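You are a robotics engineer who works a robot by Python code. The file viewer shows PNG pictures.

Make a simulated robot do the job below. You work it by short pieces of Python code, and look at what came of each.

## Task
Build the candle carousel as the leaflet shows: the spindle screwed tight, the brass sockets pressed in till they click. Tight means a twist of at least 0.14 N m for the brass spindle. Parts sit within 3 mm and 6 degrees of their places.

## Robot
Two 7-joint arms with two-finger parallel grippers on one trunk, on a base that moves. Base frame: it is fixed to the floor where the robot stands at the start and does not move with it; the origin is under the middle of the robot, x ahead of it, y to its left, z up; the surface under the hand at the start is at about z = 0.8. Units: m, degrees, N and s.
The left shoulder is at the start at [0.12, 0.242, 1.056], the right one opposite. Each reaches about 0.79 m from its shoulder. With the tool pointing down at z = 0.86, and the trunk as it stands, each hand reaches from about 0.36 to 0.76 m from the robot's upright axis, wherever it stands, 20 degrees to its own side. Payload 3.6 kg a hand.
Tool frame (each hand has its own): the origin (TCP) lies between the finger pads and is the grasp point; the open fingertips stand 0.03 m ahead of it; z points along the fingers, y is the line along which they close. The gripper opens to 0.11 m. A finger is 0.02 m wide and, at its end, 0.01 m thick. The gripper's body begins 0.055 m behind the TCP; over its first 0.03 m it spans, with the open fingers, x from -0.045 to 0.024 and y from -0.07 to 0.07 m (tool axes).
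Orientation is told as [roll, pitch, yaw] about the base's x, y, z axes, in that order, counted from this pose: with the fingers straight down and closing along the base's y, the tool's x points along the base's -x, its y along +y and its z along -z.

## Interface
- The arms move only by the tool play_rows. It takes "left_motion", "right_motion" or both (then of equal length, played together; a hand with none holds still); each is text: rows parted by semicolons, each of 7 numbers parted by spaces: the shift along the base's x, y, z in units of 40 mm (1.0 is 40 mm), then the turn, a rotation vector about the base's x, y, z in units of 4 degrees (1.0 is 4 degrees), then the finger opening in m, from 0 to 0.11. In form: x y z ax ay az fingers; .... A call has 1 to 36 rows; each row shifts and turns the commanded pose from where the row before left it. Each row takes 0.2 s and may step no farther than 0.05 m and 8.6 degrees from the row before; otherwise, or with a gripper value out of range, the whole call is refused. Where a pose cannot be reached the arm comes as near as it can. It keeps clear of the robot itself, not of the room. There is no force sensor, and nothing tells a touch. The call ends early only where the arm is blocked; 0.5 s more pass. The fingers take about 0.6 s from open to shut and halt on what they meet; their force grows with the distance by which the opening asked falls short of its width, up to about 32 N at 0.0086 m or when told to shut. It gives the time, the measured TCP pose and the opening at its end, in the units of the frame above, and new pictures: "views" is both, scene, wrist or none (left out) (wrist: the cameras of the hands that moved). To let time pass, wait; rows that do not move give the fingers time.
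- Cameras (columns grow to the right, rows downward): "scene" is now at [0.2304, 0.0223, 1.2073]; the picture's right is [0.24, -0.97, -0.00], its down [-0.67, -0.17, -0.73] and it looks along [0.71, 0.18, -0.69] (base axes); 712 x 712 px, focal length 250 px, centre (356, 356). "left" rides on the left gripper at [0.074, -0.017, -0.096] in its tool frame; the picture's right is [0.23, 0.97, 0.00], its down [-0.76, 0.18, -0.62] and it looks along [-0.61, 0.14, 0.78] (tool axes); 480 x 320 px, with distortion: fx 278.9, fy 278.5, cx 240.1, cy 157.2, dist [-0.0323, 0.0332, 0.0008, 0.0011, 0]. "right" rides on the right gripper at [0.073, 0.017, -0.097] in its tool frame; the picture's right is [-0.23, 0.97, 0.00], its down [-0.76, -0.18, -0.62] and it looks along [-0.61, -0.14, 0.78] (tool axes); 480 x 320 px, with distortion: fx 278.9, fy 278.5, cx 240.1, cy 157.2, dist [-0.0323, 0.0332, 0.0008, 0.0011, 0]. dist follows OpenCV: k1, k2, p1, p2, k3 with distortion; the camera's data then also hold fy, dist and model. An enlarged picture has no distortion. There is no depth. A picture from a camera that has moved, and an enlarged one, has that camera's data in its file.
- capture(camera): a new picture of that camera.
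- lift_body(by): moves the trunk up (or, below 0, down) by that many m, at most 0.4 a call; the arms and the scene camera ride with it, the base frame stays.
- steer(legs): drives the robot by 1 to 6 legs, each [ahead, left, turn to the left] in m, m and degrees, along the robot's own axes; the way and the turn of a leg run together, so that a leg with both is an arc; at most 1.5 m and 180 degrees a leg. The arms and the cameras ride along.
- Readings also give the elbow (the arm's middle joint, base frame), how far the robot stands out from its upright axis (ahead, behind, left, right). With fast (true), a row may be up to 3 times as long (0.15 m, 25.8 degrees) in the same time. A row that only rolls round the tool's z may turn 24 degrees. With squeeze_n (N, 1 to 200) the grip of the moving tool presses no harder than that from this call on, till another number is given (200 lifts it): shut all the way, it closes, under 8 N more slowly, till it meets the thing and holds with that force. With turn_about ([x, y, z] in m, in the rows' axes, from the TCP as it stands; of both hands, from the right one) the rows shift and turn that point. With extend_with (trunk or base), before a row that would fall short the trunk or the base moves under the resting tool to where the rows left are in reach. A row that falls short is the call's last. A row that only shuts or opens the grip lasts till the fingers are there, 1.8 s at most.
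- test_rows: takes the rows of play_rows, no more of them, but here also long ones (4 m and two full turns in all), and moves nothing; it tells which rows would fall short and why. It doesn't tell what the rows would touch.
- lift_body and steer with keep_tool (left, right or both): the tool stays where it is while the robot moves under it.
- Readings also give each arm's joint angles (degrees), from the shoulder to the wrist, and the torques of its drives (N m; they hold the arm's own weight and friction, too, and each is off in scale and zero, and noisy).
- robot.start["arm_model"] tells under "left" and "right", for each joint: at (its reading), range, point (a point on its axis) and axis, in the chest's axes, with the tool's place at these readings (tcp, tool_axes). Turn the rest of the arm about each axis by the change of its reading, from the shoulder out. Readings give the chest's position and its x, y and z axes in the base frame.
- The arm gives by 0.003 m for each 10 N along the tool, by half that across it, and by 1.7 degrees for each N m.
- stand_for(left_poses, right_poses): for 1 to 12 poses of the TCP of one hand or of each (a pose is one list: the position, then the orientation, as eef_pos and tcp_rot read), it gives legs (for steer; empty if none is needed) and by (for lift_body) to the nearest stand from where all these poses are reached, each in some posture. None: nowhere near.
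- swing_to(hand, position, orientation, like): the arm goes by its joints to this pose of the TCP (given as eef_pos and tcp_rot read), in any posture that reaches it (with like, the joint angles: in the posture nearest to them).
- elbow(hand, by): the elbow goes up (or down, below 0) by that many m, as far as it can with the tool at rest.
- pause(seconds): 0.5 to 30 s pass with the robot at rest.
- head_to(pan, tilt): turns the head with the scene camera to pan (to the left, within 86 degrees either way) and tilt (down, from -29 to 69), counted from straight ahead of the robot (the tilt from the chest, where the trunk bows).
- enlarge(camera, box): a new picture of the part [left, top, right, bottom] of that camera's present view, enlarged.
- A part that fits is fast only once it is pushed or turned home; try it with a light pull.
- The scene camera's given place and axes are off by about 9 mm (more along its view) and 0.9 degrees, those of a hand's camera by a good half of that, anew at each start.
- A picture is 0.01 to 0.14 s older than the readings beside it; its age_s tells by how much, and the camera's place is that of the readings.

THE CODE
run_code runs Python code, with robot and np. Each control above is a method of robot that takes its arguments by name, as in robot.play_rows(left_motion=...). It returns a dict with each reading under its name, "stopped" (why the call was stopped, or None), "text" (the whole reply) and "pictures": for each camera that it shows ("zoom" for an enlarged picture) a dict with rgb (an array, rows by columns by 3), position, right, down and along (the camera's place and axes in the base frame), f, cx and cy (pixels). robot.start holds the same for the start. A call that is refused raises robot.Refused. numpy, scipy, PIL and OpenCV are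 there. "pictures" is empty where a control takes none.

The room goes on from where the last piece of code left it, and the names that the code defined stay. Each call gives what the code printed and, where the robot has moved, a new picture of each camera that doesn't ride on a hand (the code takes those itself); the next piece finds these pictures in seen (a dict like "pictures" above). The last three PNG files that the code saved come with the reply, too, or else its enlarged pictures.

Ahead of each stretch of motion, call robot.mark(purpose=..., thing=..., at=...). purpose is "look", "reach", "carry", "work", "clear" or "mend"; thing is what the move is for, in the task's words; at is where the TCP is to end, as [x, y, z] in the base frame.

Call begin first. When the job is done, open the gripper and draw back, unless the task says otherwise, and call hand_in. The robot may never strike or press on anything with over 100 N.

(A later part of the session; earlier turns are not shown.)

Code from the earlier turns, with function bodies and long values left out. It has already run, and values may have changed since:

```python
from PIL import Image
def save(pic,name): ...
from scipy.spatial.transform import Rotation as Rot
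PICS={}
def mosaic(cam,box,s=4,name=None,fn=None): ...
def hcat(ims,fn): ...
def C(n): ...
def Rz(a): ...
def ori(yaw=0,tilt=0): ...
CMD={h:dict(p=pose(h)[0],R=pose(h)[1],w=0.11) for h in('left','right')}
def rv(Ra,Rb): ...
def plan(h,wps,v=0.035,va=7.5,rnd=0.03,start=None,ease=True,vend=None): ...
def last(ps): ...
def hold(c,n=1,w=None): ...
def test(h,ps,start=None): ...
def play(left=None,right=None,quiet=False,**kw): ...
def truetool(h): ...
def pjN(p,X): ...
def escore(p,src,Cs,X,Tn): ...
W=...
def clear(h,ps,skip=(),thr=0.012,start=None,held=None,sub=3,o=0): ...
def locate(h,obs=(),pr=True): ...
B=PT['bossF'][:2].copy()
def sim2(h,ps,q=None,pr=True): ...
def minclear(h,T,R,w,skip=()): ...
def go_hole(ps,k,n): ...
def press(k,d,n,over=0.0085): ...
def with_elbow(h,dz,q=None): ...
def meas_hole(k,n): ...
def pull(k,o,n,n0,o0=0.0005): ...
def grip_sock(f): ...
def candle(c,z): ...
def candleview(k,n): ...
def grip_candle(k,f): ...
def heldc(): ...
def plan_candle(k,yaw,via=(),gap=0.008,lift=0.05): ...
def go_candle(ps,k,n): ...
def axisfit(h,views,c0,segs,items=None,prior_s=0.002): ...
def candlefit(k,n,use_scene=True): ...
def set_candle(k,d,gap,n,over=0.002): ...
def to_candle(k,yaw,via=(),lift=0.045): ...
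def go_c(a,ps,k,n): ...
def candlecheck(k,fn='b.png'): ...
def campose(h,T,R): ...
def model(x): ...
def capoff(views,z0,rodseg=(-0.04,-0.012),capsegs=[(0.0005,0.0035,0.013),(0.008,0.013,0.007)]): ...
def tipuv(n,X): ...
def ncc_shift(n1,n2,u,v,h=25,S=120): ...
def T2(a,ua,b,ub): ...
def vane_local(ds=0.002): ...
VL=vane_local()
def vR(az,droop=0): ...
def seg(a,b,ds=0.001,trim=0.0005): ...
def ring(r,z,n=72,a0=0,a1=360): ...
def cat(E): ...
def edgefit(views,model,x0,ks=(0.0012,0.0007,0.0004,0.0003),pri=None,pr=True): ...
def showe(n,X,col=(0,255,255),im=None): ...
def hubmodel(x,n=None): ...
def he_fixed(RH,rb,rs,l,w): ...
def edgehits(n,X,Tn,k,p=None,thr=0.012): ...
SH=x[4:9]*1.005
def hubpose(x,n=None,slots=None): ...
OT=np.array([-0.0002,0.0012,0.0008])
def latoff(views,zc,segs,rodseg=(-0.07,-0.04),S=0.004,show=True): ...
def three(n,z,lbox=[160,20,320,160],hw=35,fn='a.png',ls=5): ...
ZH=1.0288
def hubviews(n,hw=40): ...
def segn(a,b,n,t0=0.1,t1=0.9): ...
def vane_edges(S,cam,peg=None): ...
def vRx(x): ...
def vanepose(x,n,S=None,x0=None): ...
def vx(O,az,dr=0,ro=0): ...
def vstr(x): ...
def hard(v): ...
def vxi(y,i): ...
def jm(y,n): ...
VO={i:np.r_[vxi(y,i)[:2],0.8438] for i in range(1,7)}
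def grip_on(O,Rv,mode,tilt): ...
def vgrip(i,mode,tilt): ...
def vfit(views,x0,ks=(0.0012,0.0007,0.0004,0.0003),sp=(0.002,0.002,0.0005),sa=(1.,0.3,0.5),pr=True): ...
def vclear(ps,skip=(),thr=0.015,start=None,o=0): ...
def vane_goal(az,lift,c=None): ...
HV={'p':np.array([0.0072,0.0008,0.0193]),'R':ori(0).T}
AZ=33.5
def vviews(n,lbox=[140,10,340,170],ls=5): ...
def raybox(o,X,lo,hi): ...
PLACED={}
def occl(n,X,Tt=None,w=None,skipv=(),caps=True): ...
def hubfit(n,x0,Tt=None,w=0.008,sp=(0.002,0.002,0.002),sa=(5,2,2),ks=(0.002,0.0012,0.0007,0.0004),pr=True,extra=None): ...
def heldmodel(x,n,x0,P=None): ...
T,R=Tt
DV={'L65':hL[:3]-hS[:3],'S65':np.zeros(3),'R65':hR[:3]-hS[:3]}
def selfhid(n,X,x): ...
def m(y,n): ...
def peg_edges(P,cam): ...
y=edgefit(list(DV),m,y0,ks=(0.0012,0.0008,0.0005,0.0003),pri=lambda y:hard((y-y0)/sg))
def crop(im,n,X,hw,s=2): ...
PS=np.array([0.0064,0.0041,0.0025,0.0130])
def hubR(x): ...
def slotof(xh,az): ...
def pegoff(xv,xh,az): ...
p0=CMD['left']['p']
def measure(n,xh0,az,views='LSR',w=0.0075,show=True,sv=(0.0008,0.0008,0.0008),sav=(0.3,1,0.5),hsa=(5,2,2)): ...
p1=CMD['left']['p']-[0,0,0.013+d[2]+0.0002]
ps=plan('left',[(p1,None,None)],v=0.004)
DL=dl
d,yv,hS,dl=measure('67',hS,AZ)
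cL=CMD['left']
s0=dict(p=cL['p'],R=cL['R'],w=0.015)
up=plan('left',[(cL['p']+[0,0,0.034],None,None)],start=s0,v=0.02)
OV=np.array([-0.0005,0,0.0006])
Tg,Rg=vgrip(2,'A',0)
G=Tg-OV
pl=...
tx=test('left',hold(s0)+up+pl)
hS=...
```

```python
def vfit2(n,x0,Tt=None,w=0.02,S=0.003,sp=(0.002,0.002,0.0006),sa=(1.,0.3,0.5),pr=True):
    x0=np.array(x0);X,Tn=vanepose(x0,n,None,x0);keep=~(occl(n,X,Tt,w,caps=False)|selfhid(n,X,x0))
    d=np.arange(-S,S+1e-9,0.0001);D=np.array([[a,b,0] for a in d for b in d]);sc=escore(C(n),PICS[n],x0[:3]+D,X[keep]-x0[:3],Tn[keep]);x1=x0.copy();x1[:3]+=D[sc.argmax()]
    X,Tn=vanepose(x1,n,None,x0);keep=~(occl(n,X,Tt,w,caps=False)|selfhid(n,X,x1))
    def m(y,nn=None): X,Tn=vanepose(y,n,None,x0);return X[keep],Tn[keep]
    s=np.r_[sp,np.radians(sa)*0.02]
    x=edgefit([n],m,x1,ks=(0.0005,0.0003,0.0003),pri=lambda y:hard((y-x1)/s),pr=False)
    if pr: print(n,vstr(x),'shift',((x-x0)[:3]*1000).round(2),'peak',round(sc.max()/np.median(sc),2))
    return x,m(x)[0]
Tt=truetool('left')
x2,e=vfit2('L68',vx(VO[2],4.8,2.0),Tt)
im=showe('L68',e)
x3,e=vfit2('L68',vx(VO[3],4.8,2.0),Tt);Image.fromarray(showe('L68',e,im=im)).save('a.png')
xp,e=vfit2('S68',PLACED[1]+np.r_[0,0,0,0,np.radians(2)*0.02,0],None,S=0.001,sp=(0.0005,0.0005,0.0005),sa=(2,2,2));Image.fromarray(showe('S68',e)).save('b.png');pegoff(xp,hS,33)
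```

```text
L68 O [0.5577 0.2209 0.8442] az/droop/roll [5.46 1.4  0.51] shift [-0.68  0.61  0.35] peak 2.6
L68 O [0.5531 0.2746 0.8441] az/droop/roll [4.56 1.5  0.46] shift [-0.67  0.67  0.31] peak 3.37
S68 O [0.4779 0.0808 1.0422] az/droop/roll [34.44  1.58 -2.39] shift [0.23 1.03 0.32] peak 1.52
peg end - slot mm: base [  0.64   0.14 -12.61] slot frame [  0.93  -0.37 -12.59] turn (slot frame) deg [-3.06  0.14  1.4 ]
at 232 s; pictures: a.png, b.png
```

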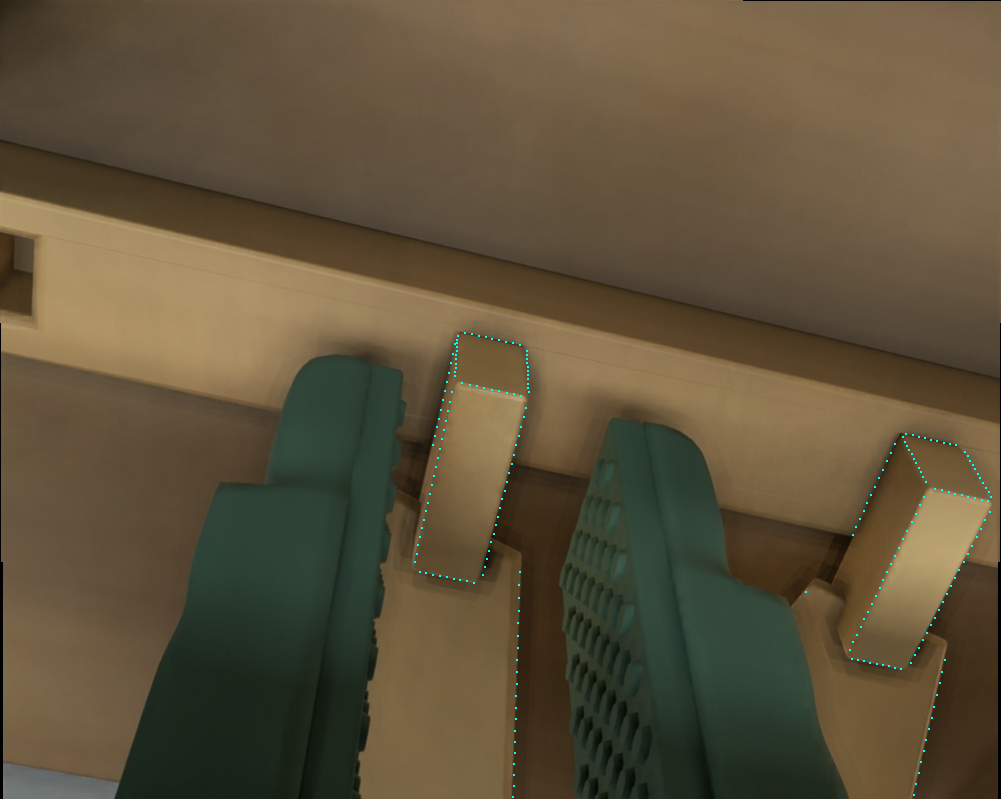

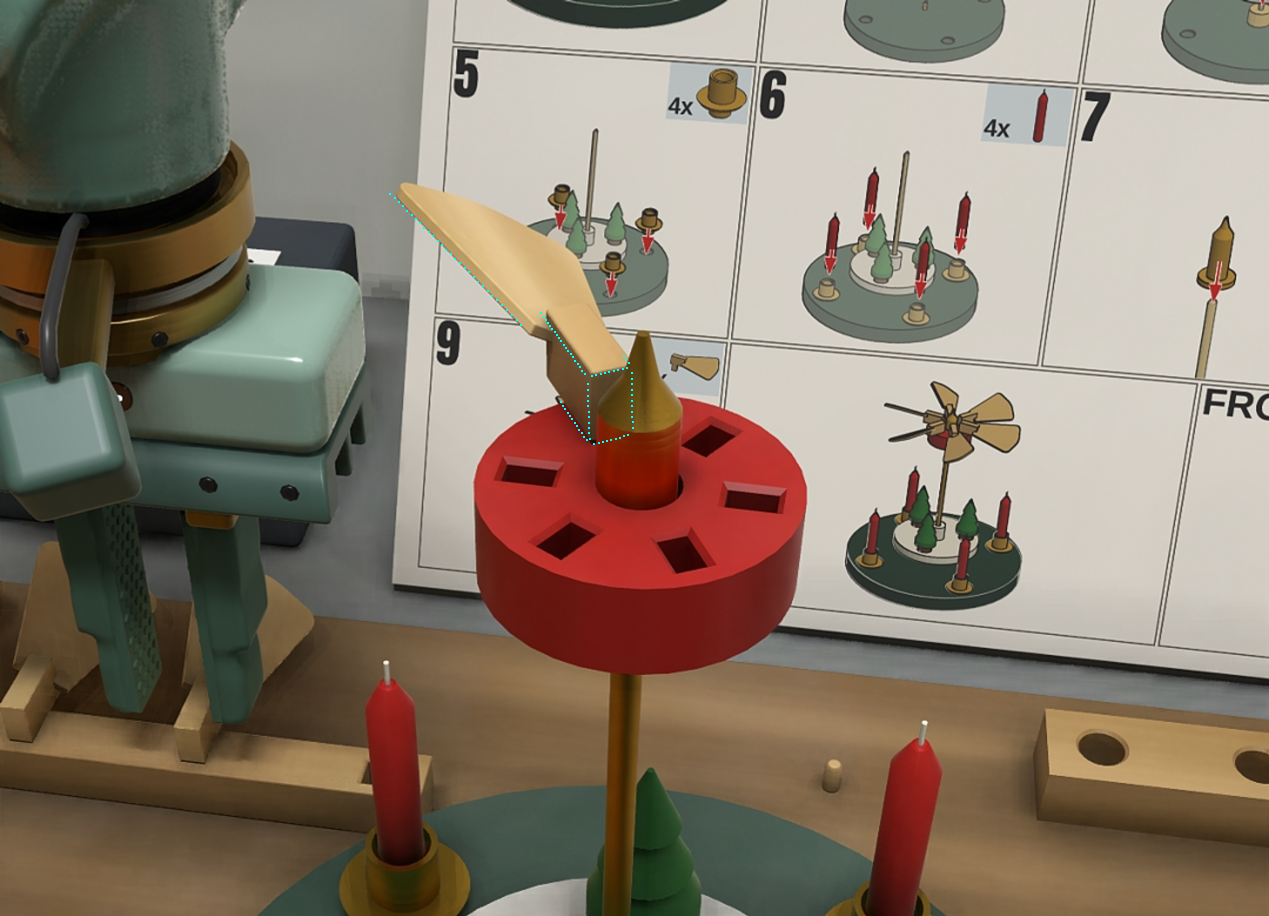

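```python
def grasp(i,xv,mode,tilt,n,w=0.017):
    Tg,Rg=grip_on(xv[:3],vR(4.8,1.8),mode,tilt);T,R=truetool('left');d=Tg-T;print('move',d*1000,np.degrees(rv(R,Rg)))
    G2=CMD['left']['p']+d
    ps=plan('left',[(G2,Rg,w)],v=0.012)
    robot.mark(purpose='reach',thing='vane',at=G2.tolist())
    r=play(left=ps+hold(last(ps),1)+hold(last(ps),1,0.0),squeeze_n=12);locate('left')
    mosaic('left',[160,0,320,170],6,'L'+n);Tt=truetool('left');T,R=Tt
    xb,e=vfit2('L'+n,xv,Tt,0.0075,S=0.002,sp=(0.002,0.002,0.001),sa=(0.5,0.3,0.3))
    Rl=ori(0,tilt) if mode=='A' else ori(180,-tilt)
    HV.update(p=R.T@(xb[:3]-T),R=Rl.T);print('root origin in tool',HV['p']*1000,'planned',Rg.T@(xv[:3]-Tg)*1000)
    Image.fromarray(showe('L'+n,e)).save('a.png');W.pop('v%d'%i)
grasp(2,x2,'A',0,'69')
def vane_goal(az,lift,xh):
    S_,Rs=slotof(xh,az);a=np.degrees(np.arctan2(Rs[1,0],Rs[0,0]));Rv=vR(a,0);O=S_+Rv@[-PS[0],0,0.0139+lift];R=Rv@HV['R'].T;return O-R@HV['p'],R
OT=np.array([0.0010,0.0012,0.0012])
p0=CMD['left']['p'];H,Rh=vane_goal(153,0.019,hS);H=H-OT
ps=plan('left',[(p0+[0,0,0.020],None,None)],v=0.009)[:-1]
ps=ps+plan('left',[(p0+[0,0.003,0.07],None,None),(np.r_[0.535,0.215,1.04],ori(60),None),(np.r_[0.47,0.16,1.10],ori(120),None),(H+[-0.003,0.004,0.015],Rh,None),(H,None,None)],start=last(ps),v=0.03,va=8,rnd=0.04)
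clear('left',ps,held=(0.008,[]),thr=0.025);vclear(ps,o=OT*0.5,thr=0.025);sim2('left',ps);tx=test('left',ps);print(tx)
```

```text
move [ -1.1723  -1.2495 -16.0598] [-0.0367 -0.4527 -0.164 ]
left t 234.1 [0.5655 0.2216 0.8661] [0.2, 1.8, 5.0] w 0.007 err mm [-0.4  2.7  1.2] deg [0.2  0.02 0.19] 
   q [122.0, 39.7, -112.3, 94.1, -105.4, 94.0, -152.8] tau [15.21, -1.15, 6.31, -1.85, -0.06, -0.28, -0.07]
locate left off mm [-0.47  1.44  0.47] deg [0.21 0.08 0.2 ] res []
L69 O [0.557  0.2198 0.8446] az/droop/roll [5.95 1.33 0.54] shift [-0.69 -1.06  0.41] peak 2.73
root origin in tool [ 7.7954  0.126  21.0408] planned [ 7.5  0.8 20. ]
clearance left 26 rows: {'rack-tip': (np.float64(8.0), 0), 'cap-tip': (np.float64(7.6), 25), 'p1-tip': (np.float64(16.8), 25), 'rod-tip': (np.float64(21.2), 25), 'cap-fing': (np.float64(22.1), 25), 'hub-tip': (np.float64(22.6), 25)}
held clearance {'rack': (1.6, 0), 'hub': (3.2, 25), 'cap': (7.2, 25), 'rod': (11.7, 25), 'p1': (19.4, 25)}
pred q [140.  26. -90. 102. -99. 121.  10.] min margin 15 elbow [0.37 0.35 1.22] arm clearance {'p1': 44}
every row is in reach
at 234 s; pictures: scene, a.png
```

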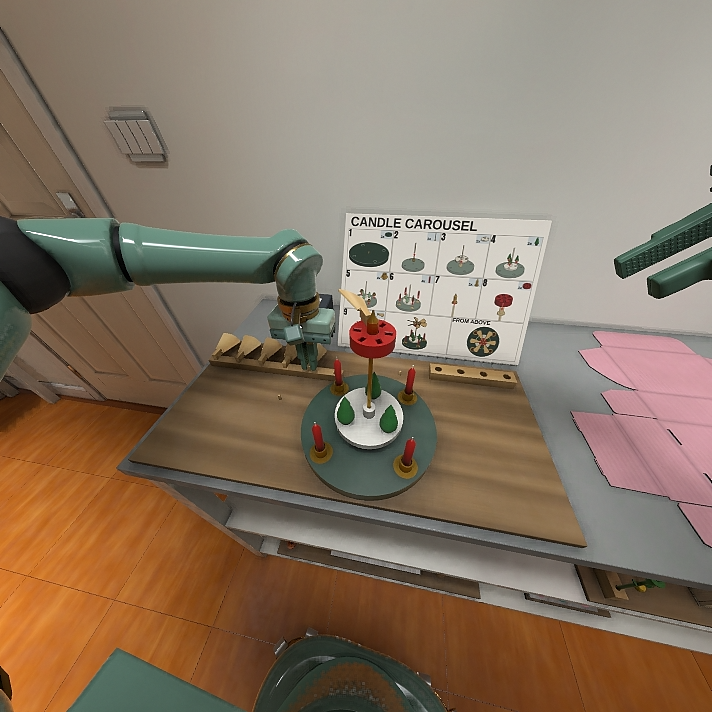

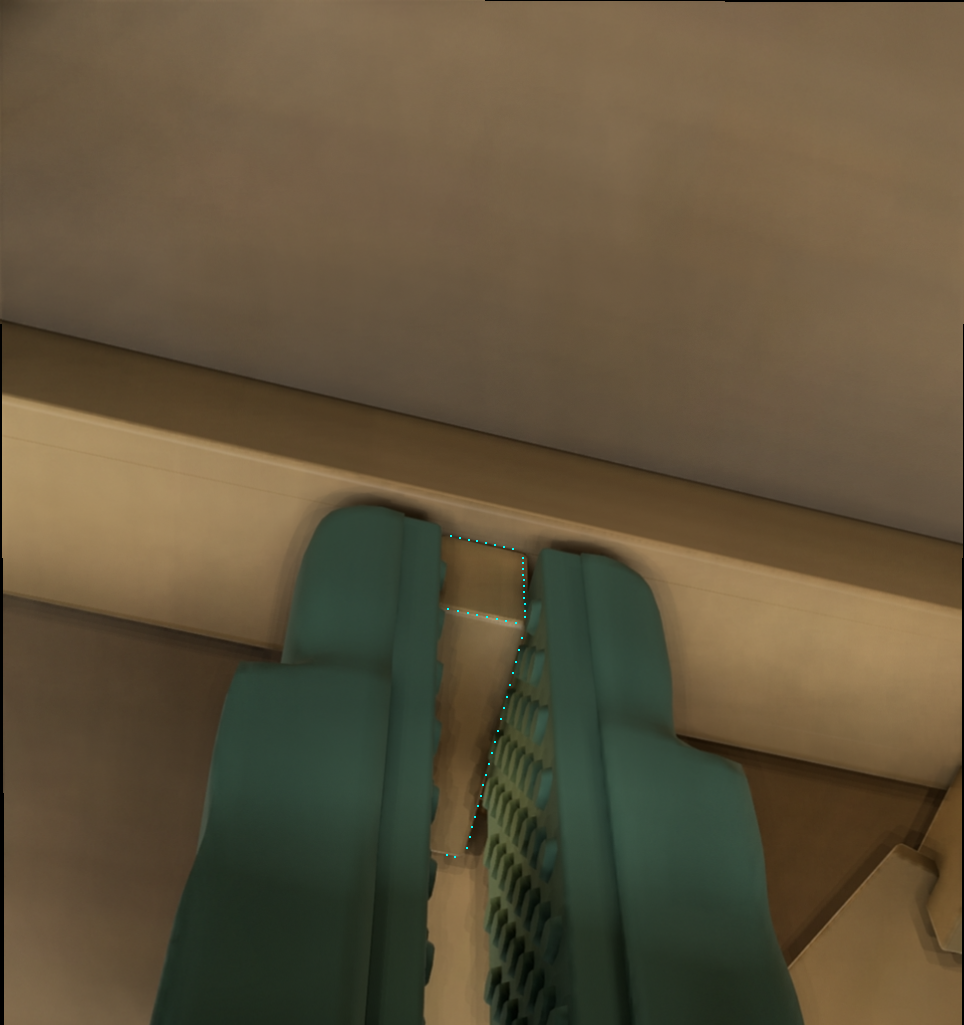

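```python
HV['p'][1]=0.0008
robot.mark(purpose='carry',thing='vane',at=H.tolist())
r=play(left=ps);locate('left');locate('right');vviews('70')
DL=np.array([-0.0015,0,0.0003])
d,yv,hS,dl=measure('70',hS,153,sv=(0.001,0.001,0.001))
save(PICS['S70'],'b.png');save(PICS['L70'],'c.png')
```

```text
left t 239.7 [0.4484 0.0817 1.0819] [0.2, 0.0, 153.0] w 0.007 err mm [0.8 0.9 0.5] deg [-0.18  0.09  0.04] 
   q [141.3, 26.3, -91.8, 101.9, -96.8, 119.2, 9.7] tau [12.88, 1.01, 5.71, -3.44, 0.01, -0.22, -0.09]
locate left off mm [ 1.01  0.67 -0.21] deg [-0.06  0.11  0.  ] res []
locate right off mm [-1.73 -0.66 -0.57] deg [-0.05  0.11 -0.11] res []
hub S70 d mm [ 0.12 -0.84 -0.44] az,tilt [33.08 -0.12  1.58] pts 223 good 0.77
hub L70 d mm [-1.34 -1.44 -0.05] az,tilt [33.14 -0.52  0.77] pts 224 good 0.2
hub R70 d mm [-0.27 -0.58 -0.89] az,tilt [33.01 -0.28  1.45] pts 208 good 0.88
vane O [0.457  0.0772 1.0599] az/droop/roll [153.09  -0.18  -0.65] shift from prior mm [ 0.37 -0.55  0.16] pts {'L70': 51, 'S70': 123, 'R70': 141} dl [-1.47 -0.6   0.4 ]
peg end - slot mm: base [ 1.72 -0.65  4.21] slot frame [-1.73 -0.14  4.25] turn (slot frame) deg [-1.47  1.18  0.02]
[(640, 640, 3), (640, 640, 3), (660, 660, 3)]
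at 240 s; pictures: scene, a.png, b.png, c.png
```

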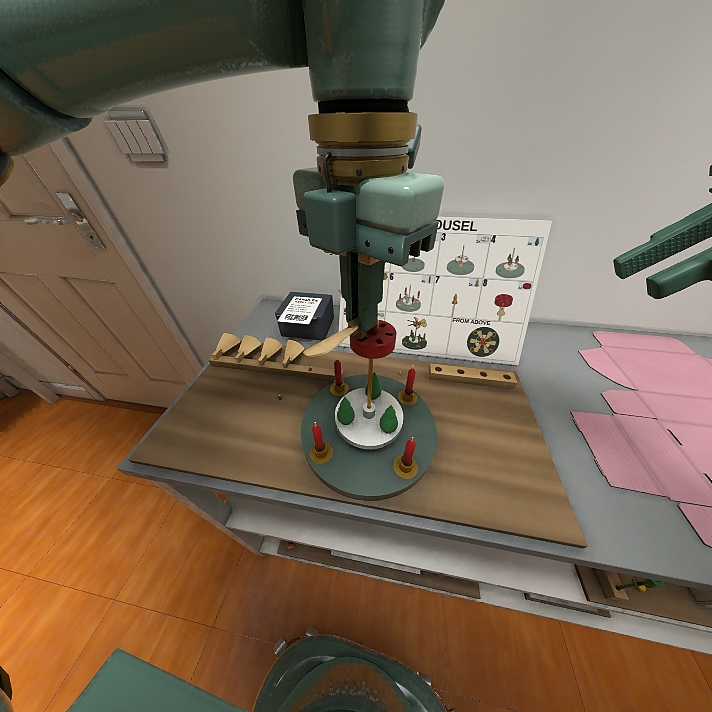

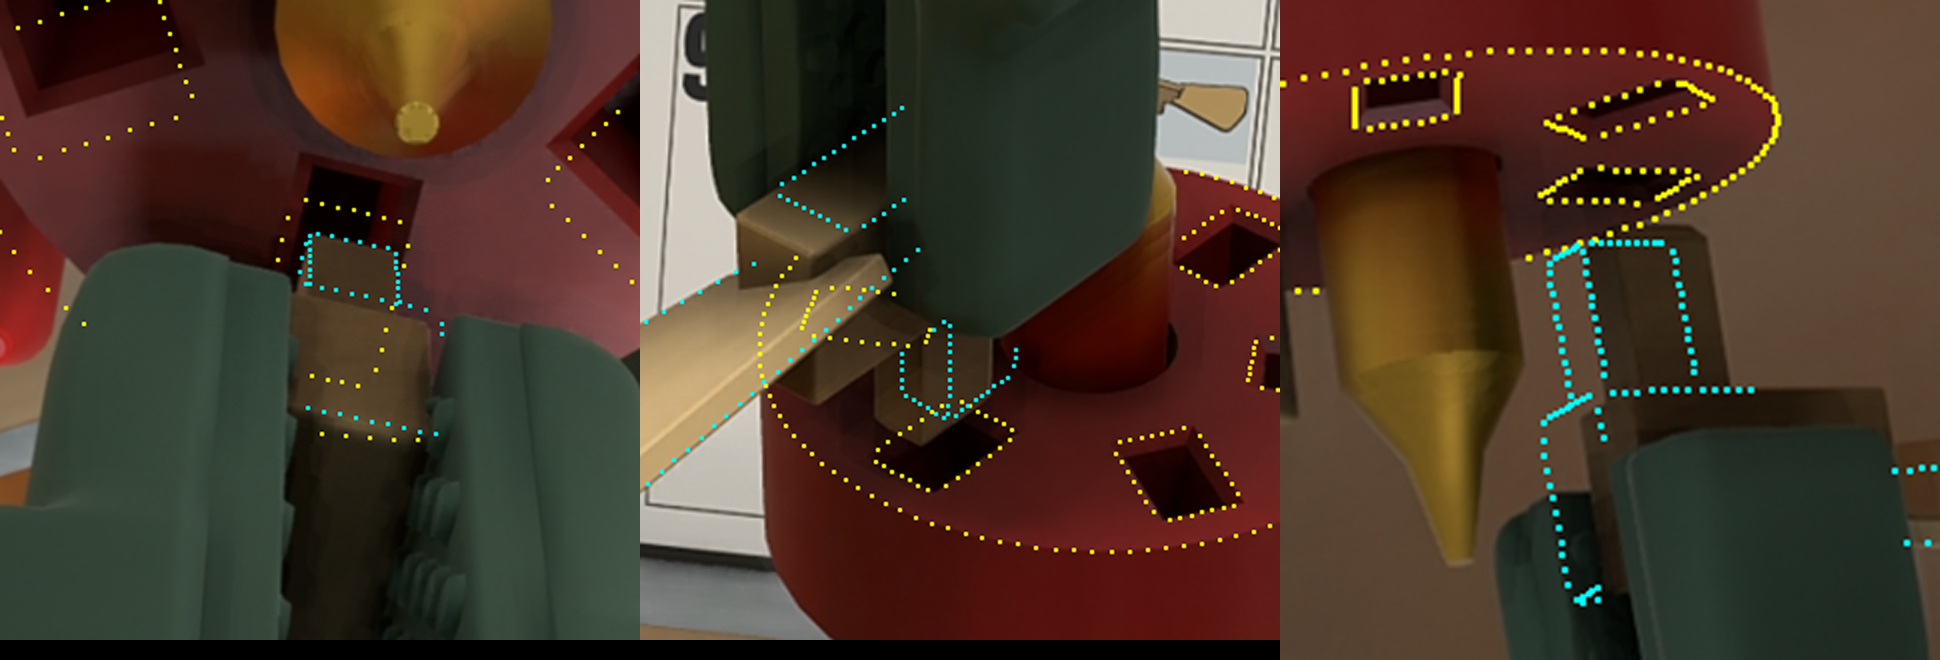

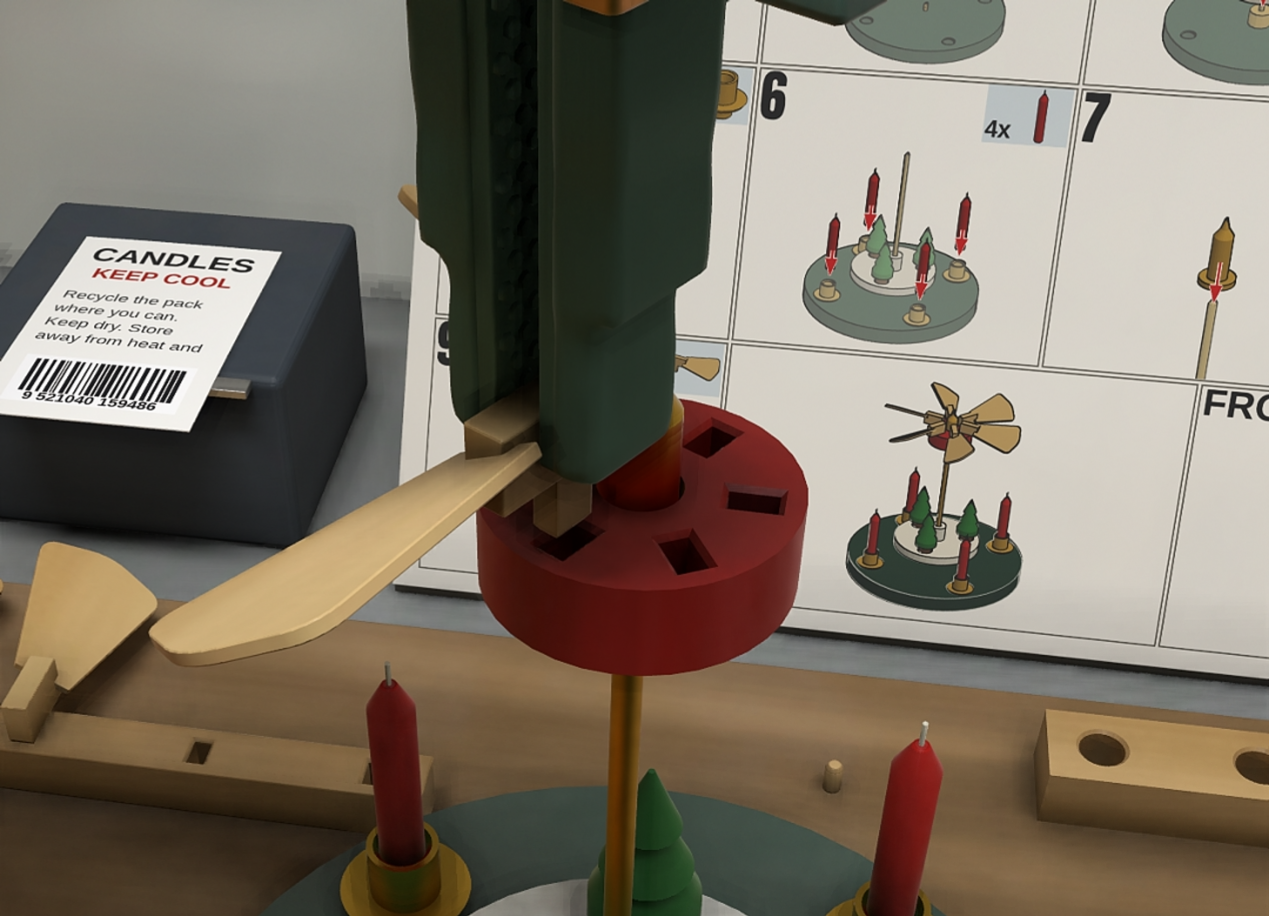

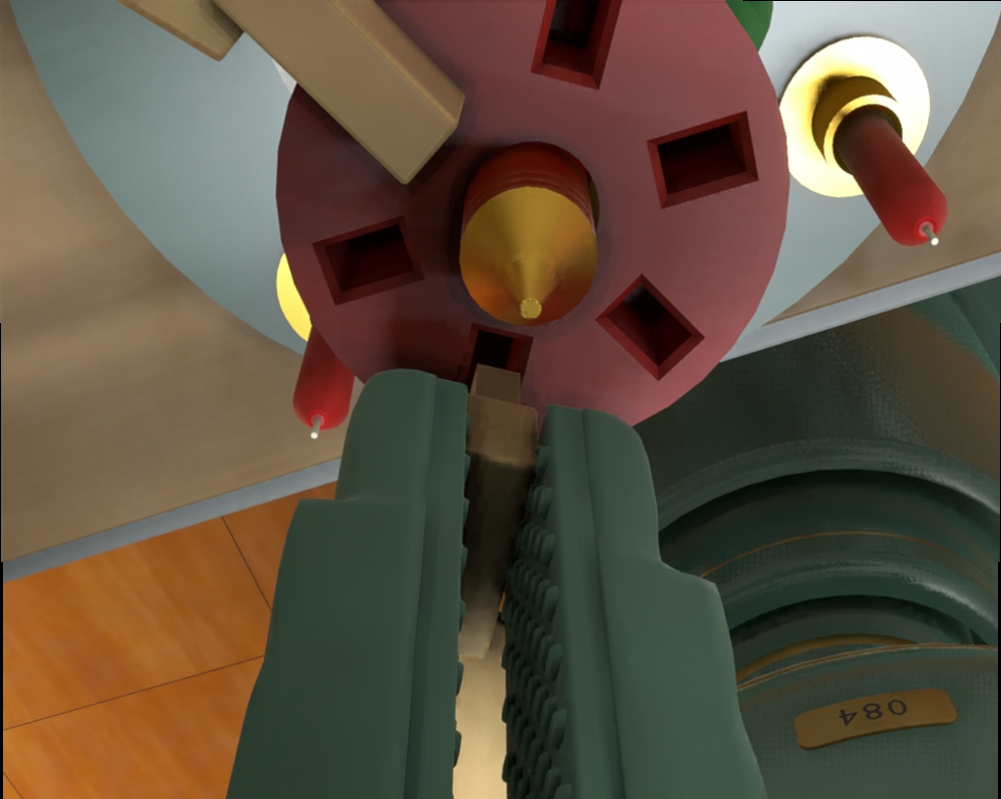

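```python
def hubfit(n,x0,Tt=None,w=0.008,sp=(0.002,0.002,0.002),sa=(5,2,2),ks=(0.0012,0.0007,0.0004),pr=True,S=0.0,SA=0):
    x0=np.array(x0)
    def mask(x): k=~occl(n,hubpose(x)[0],Tt,w);k[120:156]=False;return k
    keep=mask(x0)
    if S:
        d=np.arange(-S,S+1e-9,0.00015);D=np.array([[a,b,0] for a in d for b in d]);X,Tn=hubpose(x0);sc=escore(C(n),PICS[n],x0[:3]+D,(X-x0[:3])[keep],Tn[keep]);x0[:3]+=D[sc.argmax()];keep=mask(x0);ks=(0.0006,0.0004,0.0003)
    if SA:
        best=[]
        for a in np.arange(-SA,SA+0.1,0.75):
            xa=x0.copy();xa[3]+=np.radians(a)*0.02;X,Tn=hubpose(xa);best.append((escore(C(n),PICS[n],x0[None,:3],(X-x0[:3])[keep],Tn[keep])[0],xa[3]))
        x0[3]=max(best)[1];keep=mask(x0)
    def m(y,nn=None): X,Tn=hubpose(y);return X[keep],Tn[keep]
    s=np.r_[sp,np.radians(sa)*0.02]
    x=edgefit([n],m,x0,ks=ks,pri=lambda y:hard((y-x0)/s),pr=False)
    q,nr,ok,sc,gm=edgehits(n,*m(x),0.0003);e=abs(((pjN(C(n),m(x)[0])-q)*nr).sum(1))/sc
    if pr: print('hub',n,'d mm',((x[:3]-np.r_[B[:2],ZH])*1000).round(2),'az,tilt',np.degrees(x[3:]/0.02).round(2),'pts',keep.sum(),'good',round(float(np.mean(ok&(e<0.00015))),2))
    return x,m(x)[0]
def measure(n,xh0,az,views='LSR',w=0.0075,show=True,sv=(0.0008,0.0008,0.0008),sav=(0.3,1,0.5),hsa=(5,2,2),S=0.0015):
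    Tt=truetool('left');T,R=Tt;N={k:k+n for k in views};E={};Hh={}
    Hh['S'],E['S']=hubfit('S'+n,xh0,Tt,w,sp=(0.0006,0.0006,0.0003),sa=hsa,SA=6);hS=Hh['S'];DV={'S':np.zeros(3)}
    if 'L' in views: Hh['L'],E['L']=hubfit('L'+n,hS+np.r_[0,0,0.0003,0,0,0],Tt,w,sp=(0.002,0.002,0.001),sa=(1,0.3,0.3),S=0.005);DV['L']=Hh['L'][:3]-hS[:3]
    if 'R' in views: Hh['R'],E['R']=hubfit('R'+n,hS,Tt,w,sp=(0.001,0.0005,0.001),sa=(1,0.5,0.5));DV['R']=Hh['R'][:3]-hS[:3]
    dl=DV.get('L',DL);Rv=R@HV['R'];e=Rot.from_matrix(Rv).as_euler('yxz');xv0=np.r_[T+R@HV['p']-dl,e[2]*0.02,e[0]*0.02,e[1]*0.02]
    keep={}
    for k in views:
        X=heldmodel(xv0,N[k],xv0)[0];keep[N[k]]=~(occl(N[k],X+DV[k],(T-dl+DV[k],R),w)|selfhid(N[k],X,xv0)|((X[:,2]<hS[2]+0.0005)&(np.linalg.norm(X[:,:2]-B[:2],axis=1)<0.027)))
    def m(y,nn): X,Tn=heldmodel(y,nn,xv0);return X[keep[nn]]+DV[nn[0]],Tn[keep[nn]]
    x1=xv0.copy()
    if S:
        d=np.arange(-S,S+1e-9,0.00015);D=np.array([[a,b,c] for a in d for b in d for c in d]);sc=0
        for nn in N.values():
            X,Tn=m(xv0,nn)
            if len(X)>3: sc=sc+escore(C(nn),PICS[nn],D,X,Tn)*np.sqrt(len(X))
        x1[:3]+=D[sc.argmax()]
    sg=np.r_[sv,np.radians(sav)*0.02]
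    y=edgefit(list(N.values()),m,x1,ks=(0.0005,0.0003,0.0003),pri=lambda y:hard((y-x1)/sg),pr=False)
    print('vane',vstr(y),'shift from prior mm',((y-xv0)[:3]*1000).round(2),'pts',{k:int(v.sum()) for k,v in keep.items()},'dl',(dl*1000).round(2))
    d=pegoff(y,hS,az)
    if show:
        Xc=y[:3]+vRx(y)@[0.006,0,-0.02];hcat([crop(showe(N[k],m(y,N[k])[0],im=showe(N[k],E[k],(255,255,0))),N[k],Xc,hw,s) for k,hw,s in(('L',160,2),('S',160,2),('R',110,3)) if k in views],'a.png')
    return d,y,hS,dl
d,yv,hS,dl=measure('70',hS,153)
```

```text
hub S70 d mm [-0.   -0.85 -0.35] az,tilt [33.07 -0.13  1.61] pts 223 good 0.78
hub L70 d mm [ 0.67 -2.58 -1.26] az,tilt [32.93 -0.    2.06] pts 230 good 0.75
hub R70 d mm [-0.26 -0.55 -0.9 ] az,tilt [32.98 -0.28  1.43] pts 212 good 0.87
vane O [0.454  0.0794 1.06  ] az/droop/roll [152.31   0.04   0.98] shift from prior mm [-0.49  0.47 -1.08] pts {'L70': 53, 'S70': 123, 'R70': 141} dl [ 0.68 -1.73 -0.91]
peg end - slot mm: base [-1.38  0.86  4.15] slot frame [ 1.72 -0.08  4.11] turn (slot frame) deg [ 0.13  1.4  -0.78]
[(640, 640, 3), (640, 640, 3), (660, 660, 3)]
at 240 s; pictures: a.png
```

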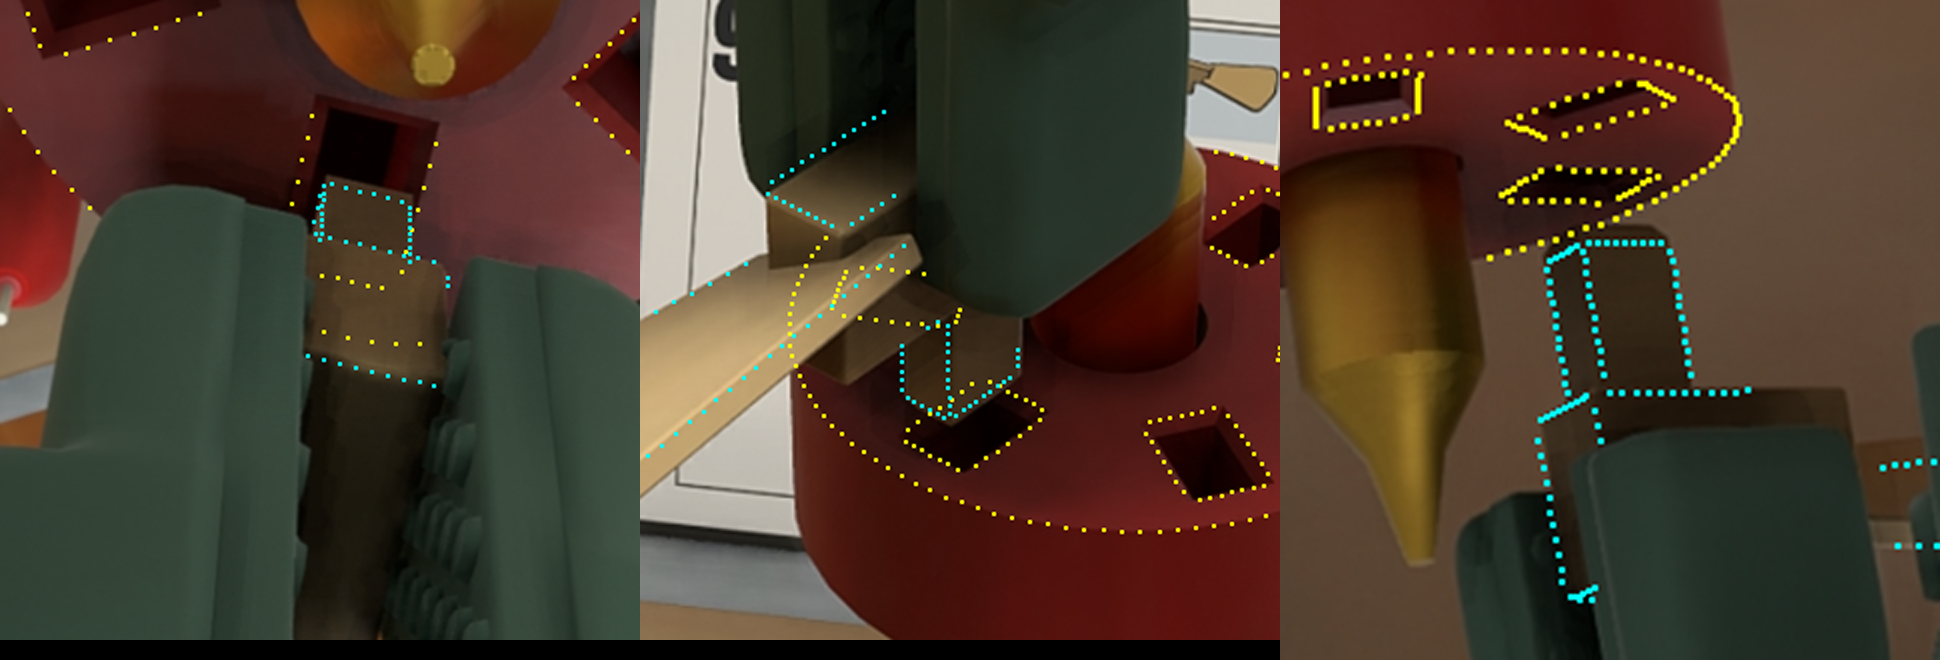

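```python
def seat(d,n,az,over=0.0001,views='LSR'):
    global hS,yv,dl
    T,R=truetool('left');HV['p']=R.T@(yv[:3]+dl-T)
    p0=CMD['left']['p'];p1=p0-[d[0],d[1],0]
    ps=plan('left',[(p1-[0,0,max(0.0008,d[2]-0.003)],None,None),(p1-[0,0,d[2]+0.013+over],None,None)],v=0.0035,rnd=0.0008)
    robot.mark(purpose='carry',thing='vane',at=ps[-1][0].tolist())
    r=play(left=ps);locate('left');locate('right');vviews(n)
    d,yv,hS,dl=measure(n,hS,az,S=0.0006,views=views);return d
d=seat(d,'71',153)
save(PICS['S71'],'b.png')
```

```text
left t 241.6 [0.4503 0.0815 1.0664] [0.3, 0.0, 152.9] w 0.007 err mm [1.3 1.6 2.3] deg [-0.27  0.14 -0.06] 
   q [139.3, 26.7, -91.9, 103.8, -97.6, 117.1, 11.6] tau [13.06, 1.12, 5.65, -3.24, -0.03, -0.16, -0.04]
locate left off mm [0.87 1.62 1.32] deg [-0.2   0.07 -0.09] res []
locate right off mm [-1.87 -0.8  -0.51] deg [-0.04  0.1  -0.12] res []
hub S71 d mm [ 0.43 -0.39 -0.26] az,tilt [33.85 -0.07  1.62] pts 164 good 0.8
hub L71 d mm [ 0.85 -1.8  -0.28] az,tilt [33.62 -0.27  1.95] pts 218 good 0.85
hub R71 d mm [ 0.37 -0.26 -0.96] az,tilt [33.72 -0.34  1.34] pts 196 good 0.7
vane O [0.455  0.0795 1.0432] az/droop/roll [152.58  -0.32   0.81] shift from prior mm [-0.5   0.37 -0.21] pts {'L71': 37, 'S71': 84, 'R71': 90} dl [ 0.42 -1.41 -0.02]
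peg end - slot mm: base [ -0.81   0.81 -12.72] slot frame [  0.77  -0.55 -12.74] turn (slot frame) deg [ 0.02  1.09 -1.28]
[(640, 640, 3), (640, 640, 3), (660, 660, 3)]
at 242 s; pictures: scene, a.png, b.png
```

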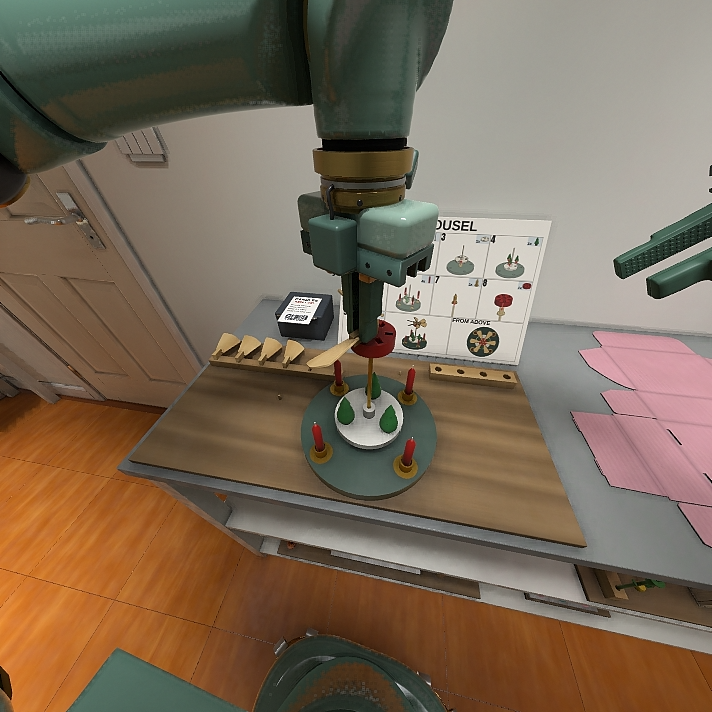

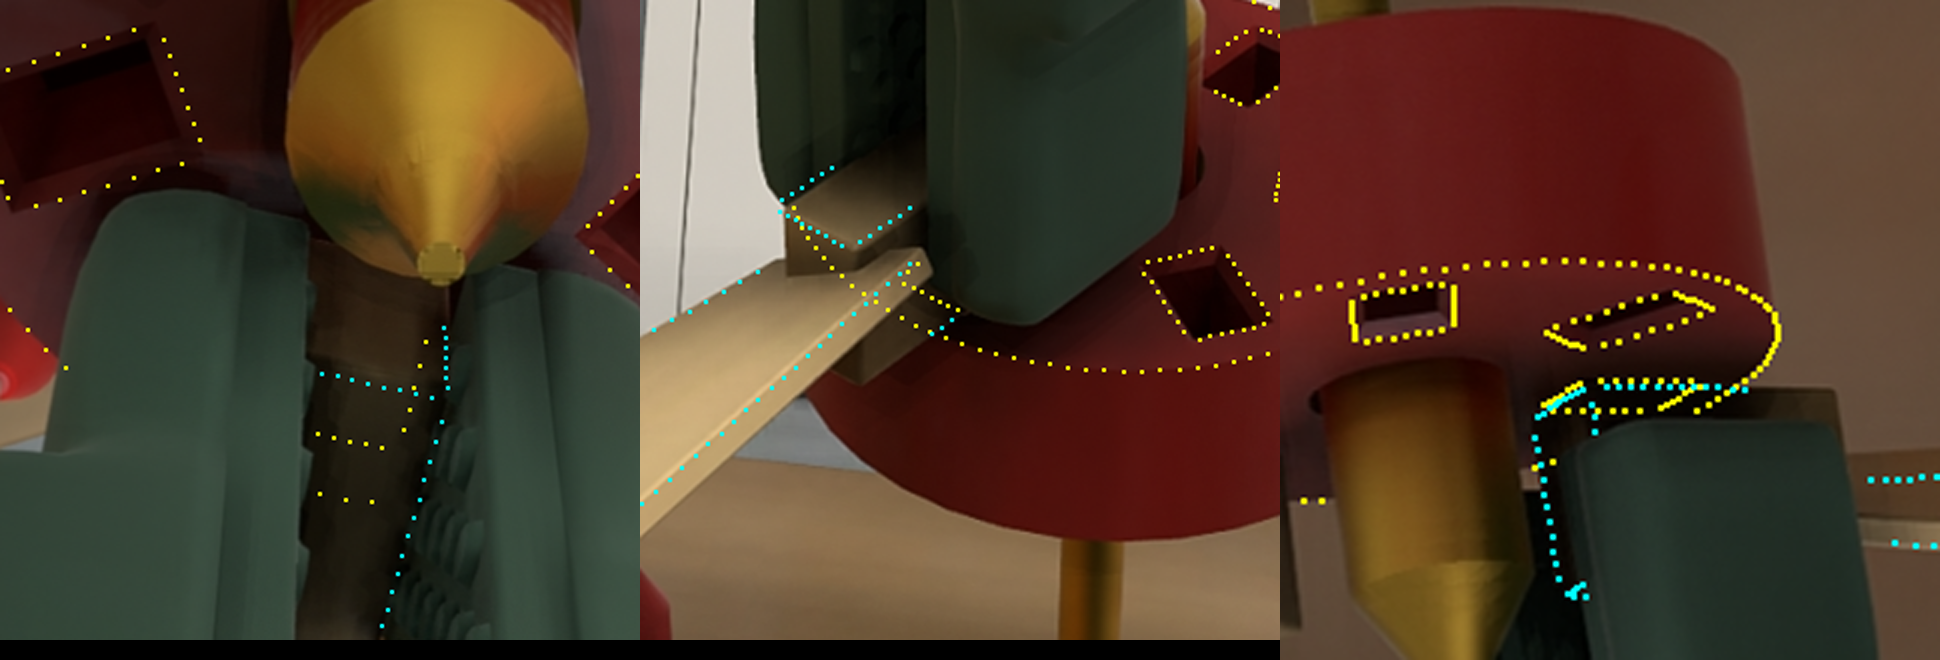

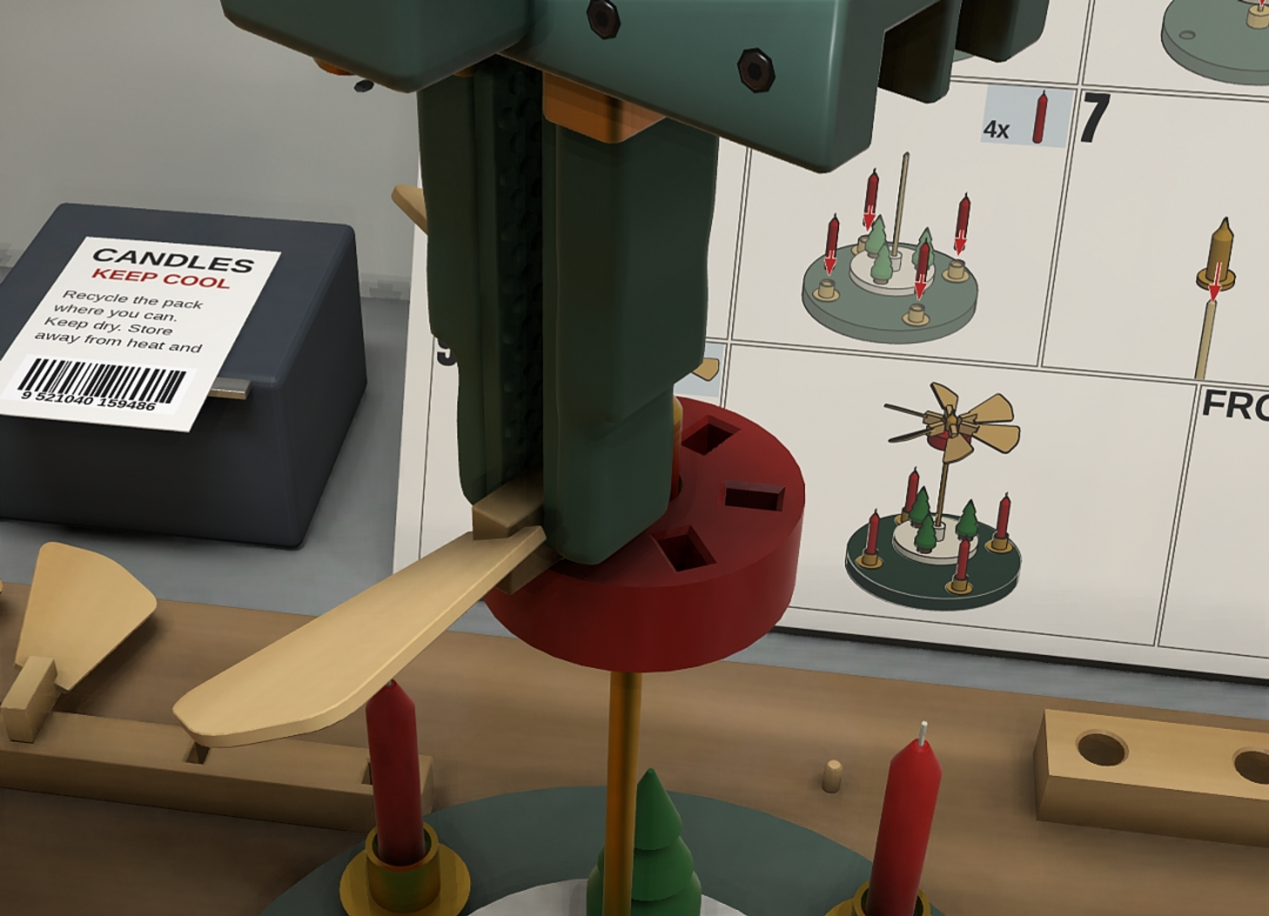

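```python
def upd_placed(xh):
    for k in list(PLACED):
        S_,Rs=slotof(xh,PAZ[k]);Rv=Rs@vR(0,1.5);e=Rot.from_matrix(Rv).as_euler('yxz');O=S_+Rs@[-PS[0],0,0.0141]
        PLACED[k]=np.r_[O,e[2]*0.02,e[0]*0.02,e[1]*0.02];W['p%d'%k]=O+VL@Rv.T
PAZ={1:33,2:153};PLACED[2]=yv.copy();upd_placed(hS)
cL=CMD['left'];s0=dict(p=cL['p'],R=cL['R'],w=0.015)
up=plan('left',[(cL['p']+[0,0,0.034],None,None)],start=s0,v=0.02)
OV=np.array([-0.0003,0.0008,0.0])
Tg,Rg=vgrip(3,'B',0);G=Tg-OV
pl=plan('left',[(np.r_[0.53,0.24,1.09],ori(178),0.02),(G+[0,0,0.10],Rg,None),(G+[0,0,0.018],None,None)],start=last(up),rnd=0.04,v=0.035)
clear('left',up+pl,start=s0,thr=0.025,o=OT*0.5);sim2('left',up+pl);tx=test('left',hold(s0)+up+pl);print(tx)
print(W['box'].min(0),W['box'].max(0),minclear('left',Tg,Rg,0.02,skip=[k for k in W if k not in('box','leaflet')]))
```

```text
clearance left 17 rows: {'rod-tip': (np.float64(9.2), 0), 'cap-tip': (np.float64(4.0), 0), 'cap-fing': (np.float64(10.6), 0), 'hub-tip': (np.float64(8.3), 0), 'p1-tip': (np.float64(11.7), 0), 'p1-fing': (np.float64(22.5), 0), 'p2-tip': (np.float64(2.4), 0), 'p2-fing': (np.float64(19.3), 0), 'v3-tip': (np.float64(9.7), 16), 'rack-tip': (np.float64(23.8), 16)}
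pred q [ 120.   48. -107.   95. -111.  101.   18.] min margin 25 elbow [0.34 0.46 1.1 ] arm clearance {}
every row is in reach
[0.68 0.24 0.87] [0.81 0.37 0.87] (np.float64(0.08111696241253052), 'boxcam')
at 242 s; pictures: scene
```

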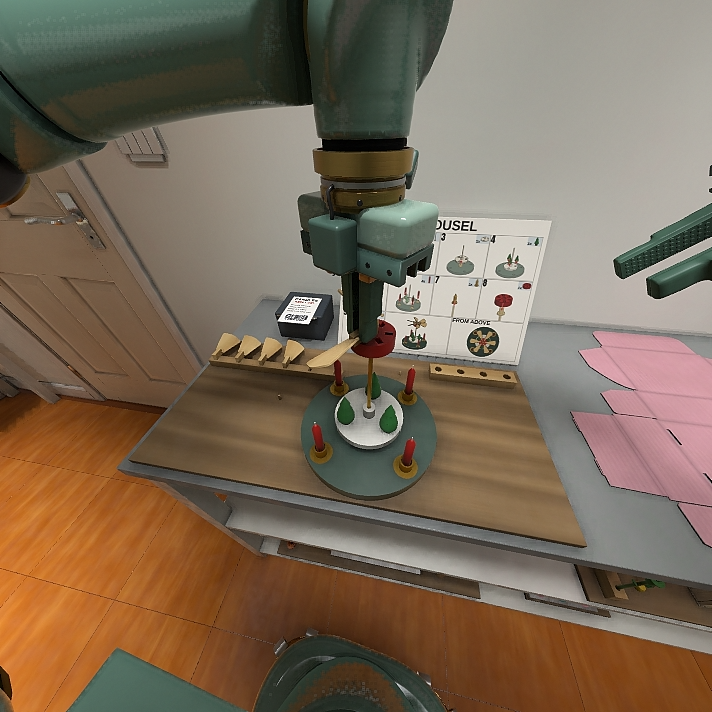

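```python
def leave_and_reach(up,pl,s0,G,i,n,lbox=[140,0,340,170]):
    global hS
    robot.mark(purpose='clear',thing='vane',at=up[-1][0].tolist())
    r=play(left=hold(s0)+up,quiet=True)
    robot.mark(purpose='reach',thing='vane',at=G.tolist())
    r=play(left=pl);locate('left');locate('right')
    vviews(n,lbox)
    hS,eS=hubfit('S'+n,hS,None,sp=(0.0006,0.0006,0.0003),SA=6);upd_placed(hS)
    xv,e=vfit2('L'+n,vx(VO[i],4.8,1.8),truetool('left'),S=0.004)
    Image.fromarray(showe('L'+n,e)).save('a.png');Image.fromarray(showe('S'+n,eS,(255,255,0))).save('b.png');Image.fromarray(PICS['R'+n]['rgb'][::-1,::-1]).save('c.png')
    return xv
x3=leave_and_reach(up,pl,s0,G,3,'72')
```

```text
left t 246.3 [0.5635 0.2755 0.8813] [-0.1, -2.0, -175.1] w 0.0204 err mm [ 1.3  0.9 -0.2] deg [0.1  0.01 0.1 ] 
   q [119.9, 48.4, -106.1, 94.7, -111.9, 102.3, 17.5] tau [15.64, -0.28, 6.73, -0.94, -0.01, -0.14, -0.02]
locate left off mm [0.66 0.72 0.28] deg [0.11 0.01 0.12] res []
locate right off mm [-1.83 -0.74 -0.39] deg [-0.04  0.07 -0.15] res []
hub S72 d mm [ 0.89 -0.44 -0.63] az,tilt [34.04 -0.53  1.08] pts 184 good 0.86
L72 O [0.5541 0.2733 0.8436] az/droop/roll [ 4.92  1.94 -0.59] shift [ 0.25 -0.57 -0.22] peak 3.21
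at 246 s; pictures: scene, a.png, b.png, c.png
```

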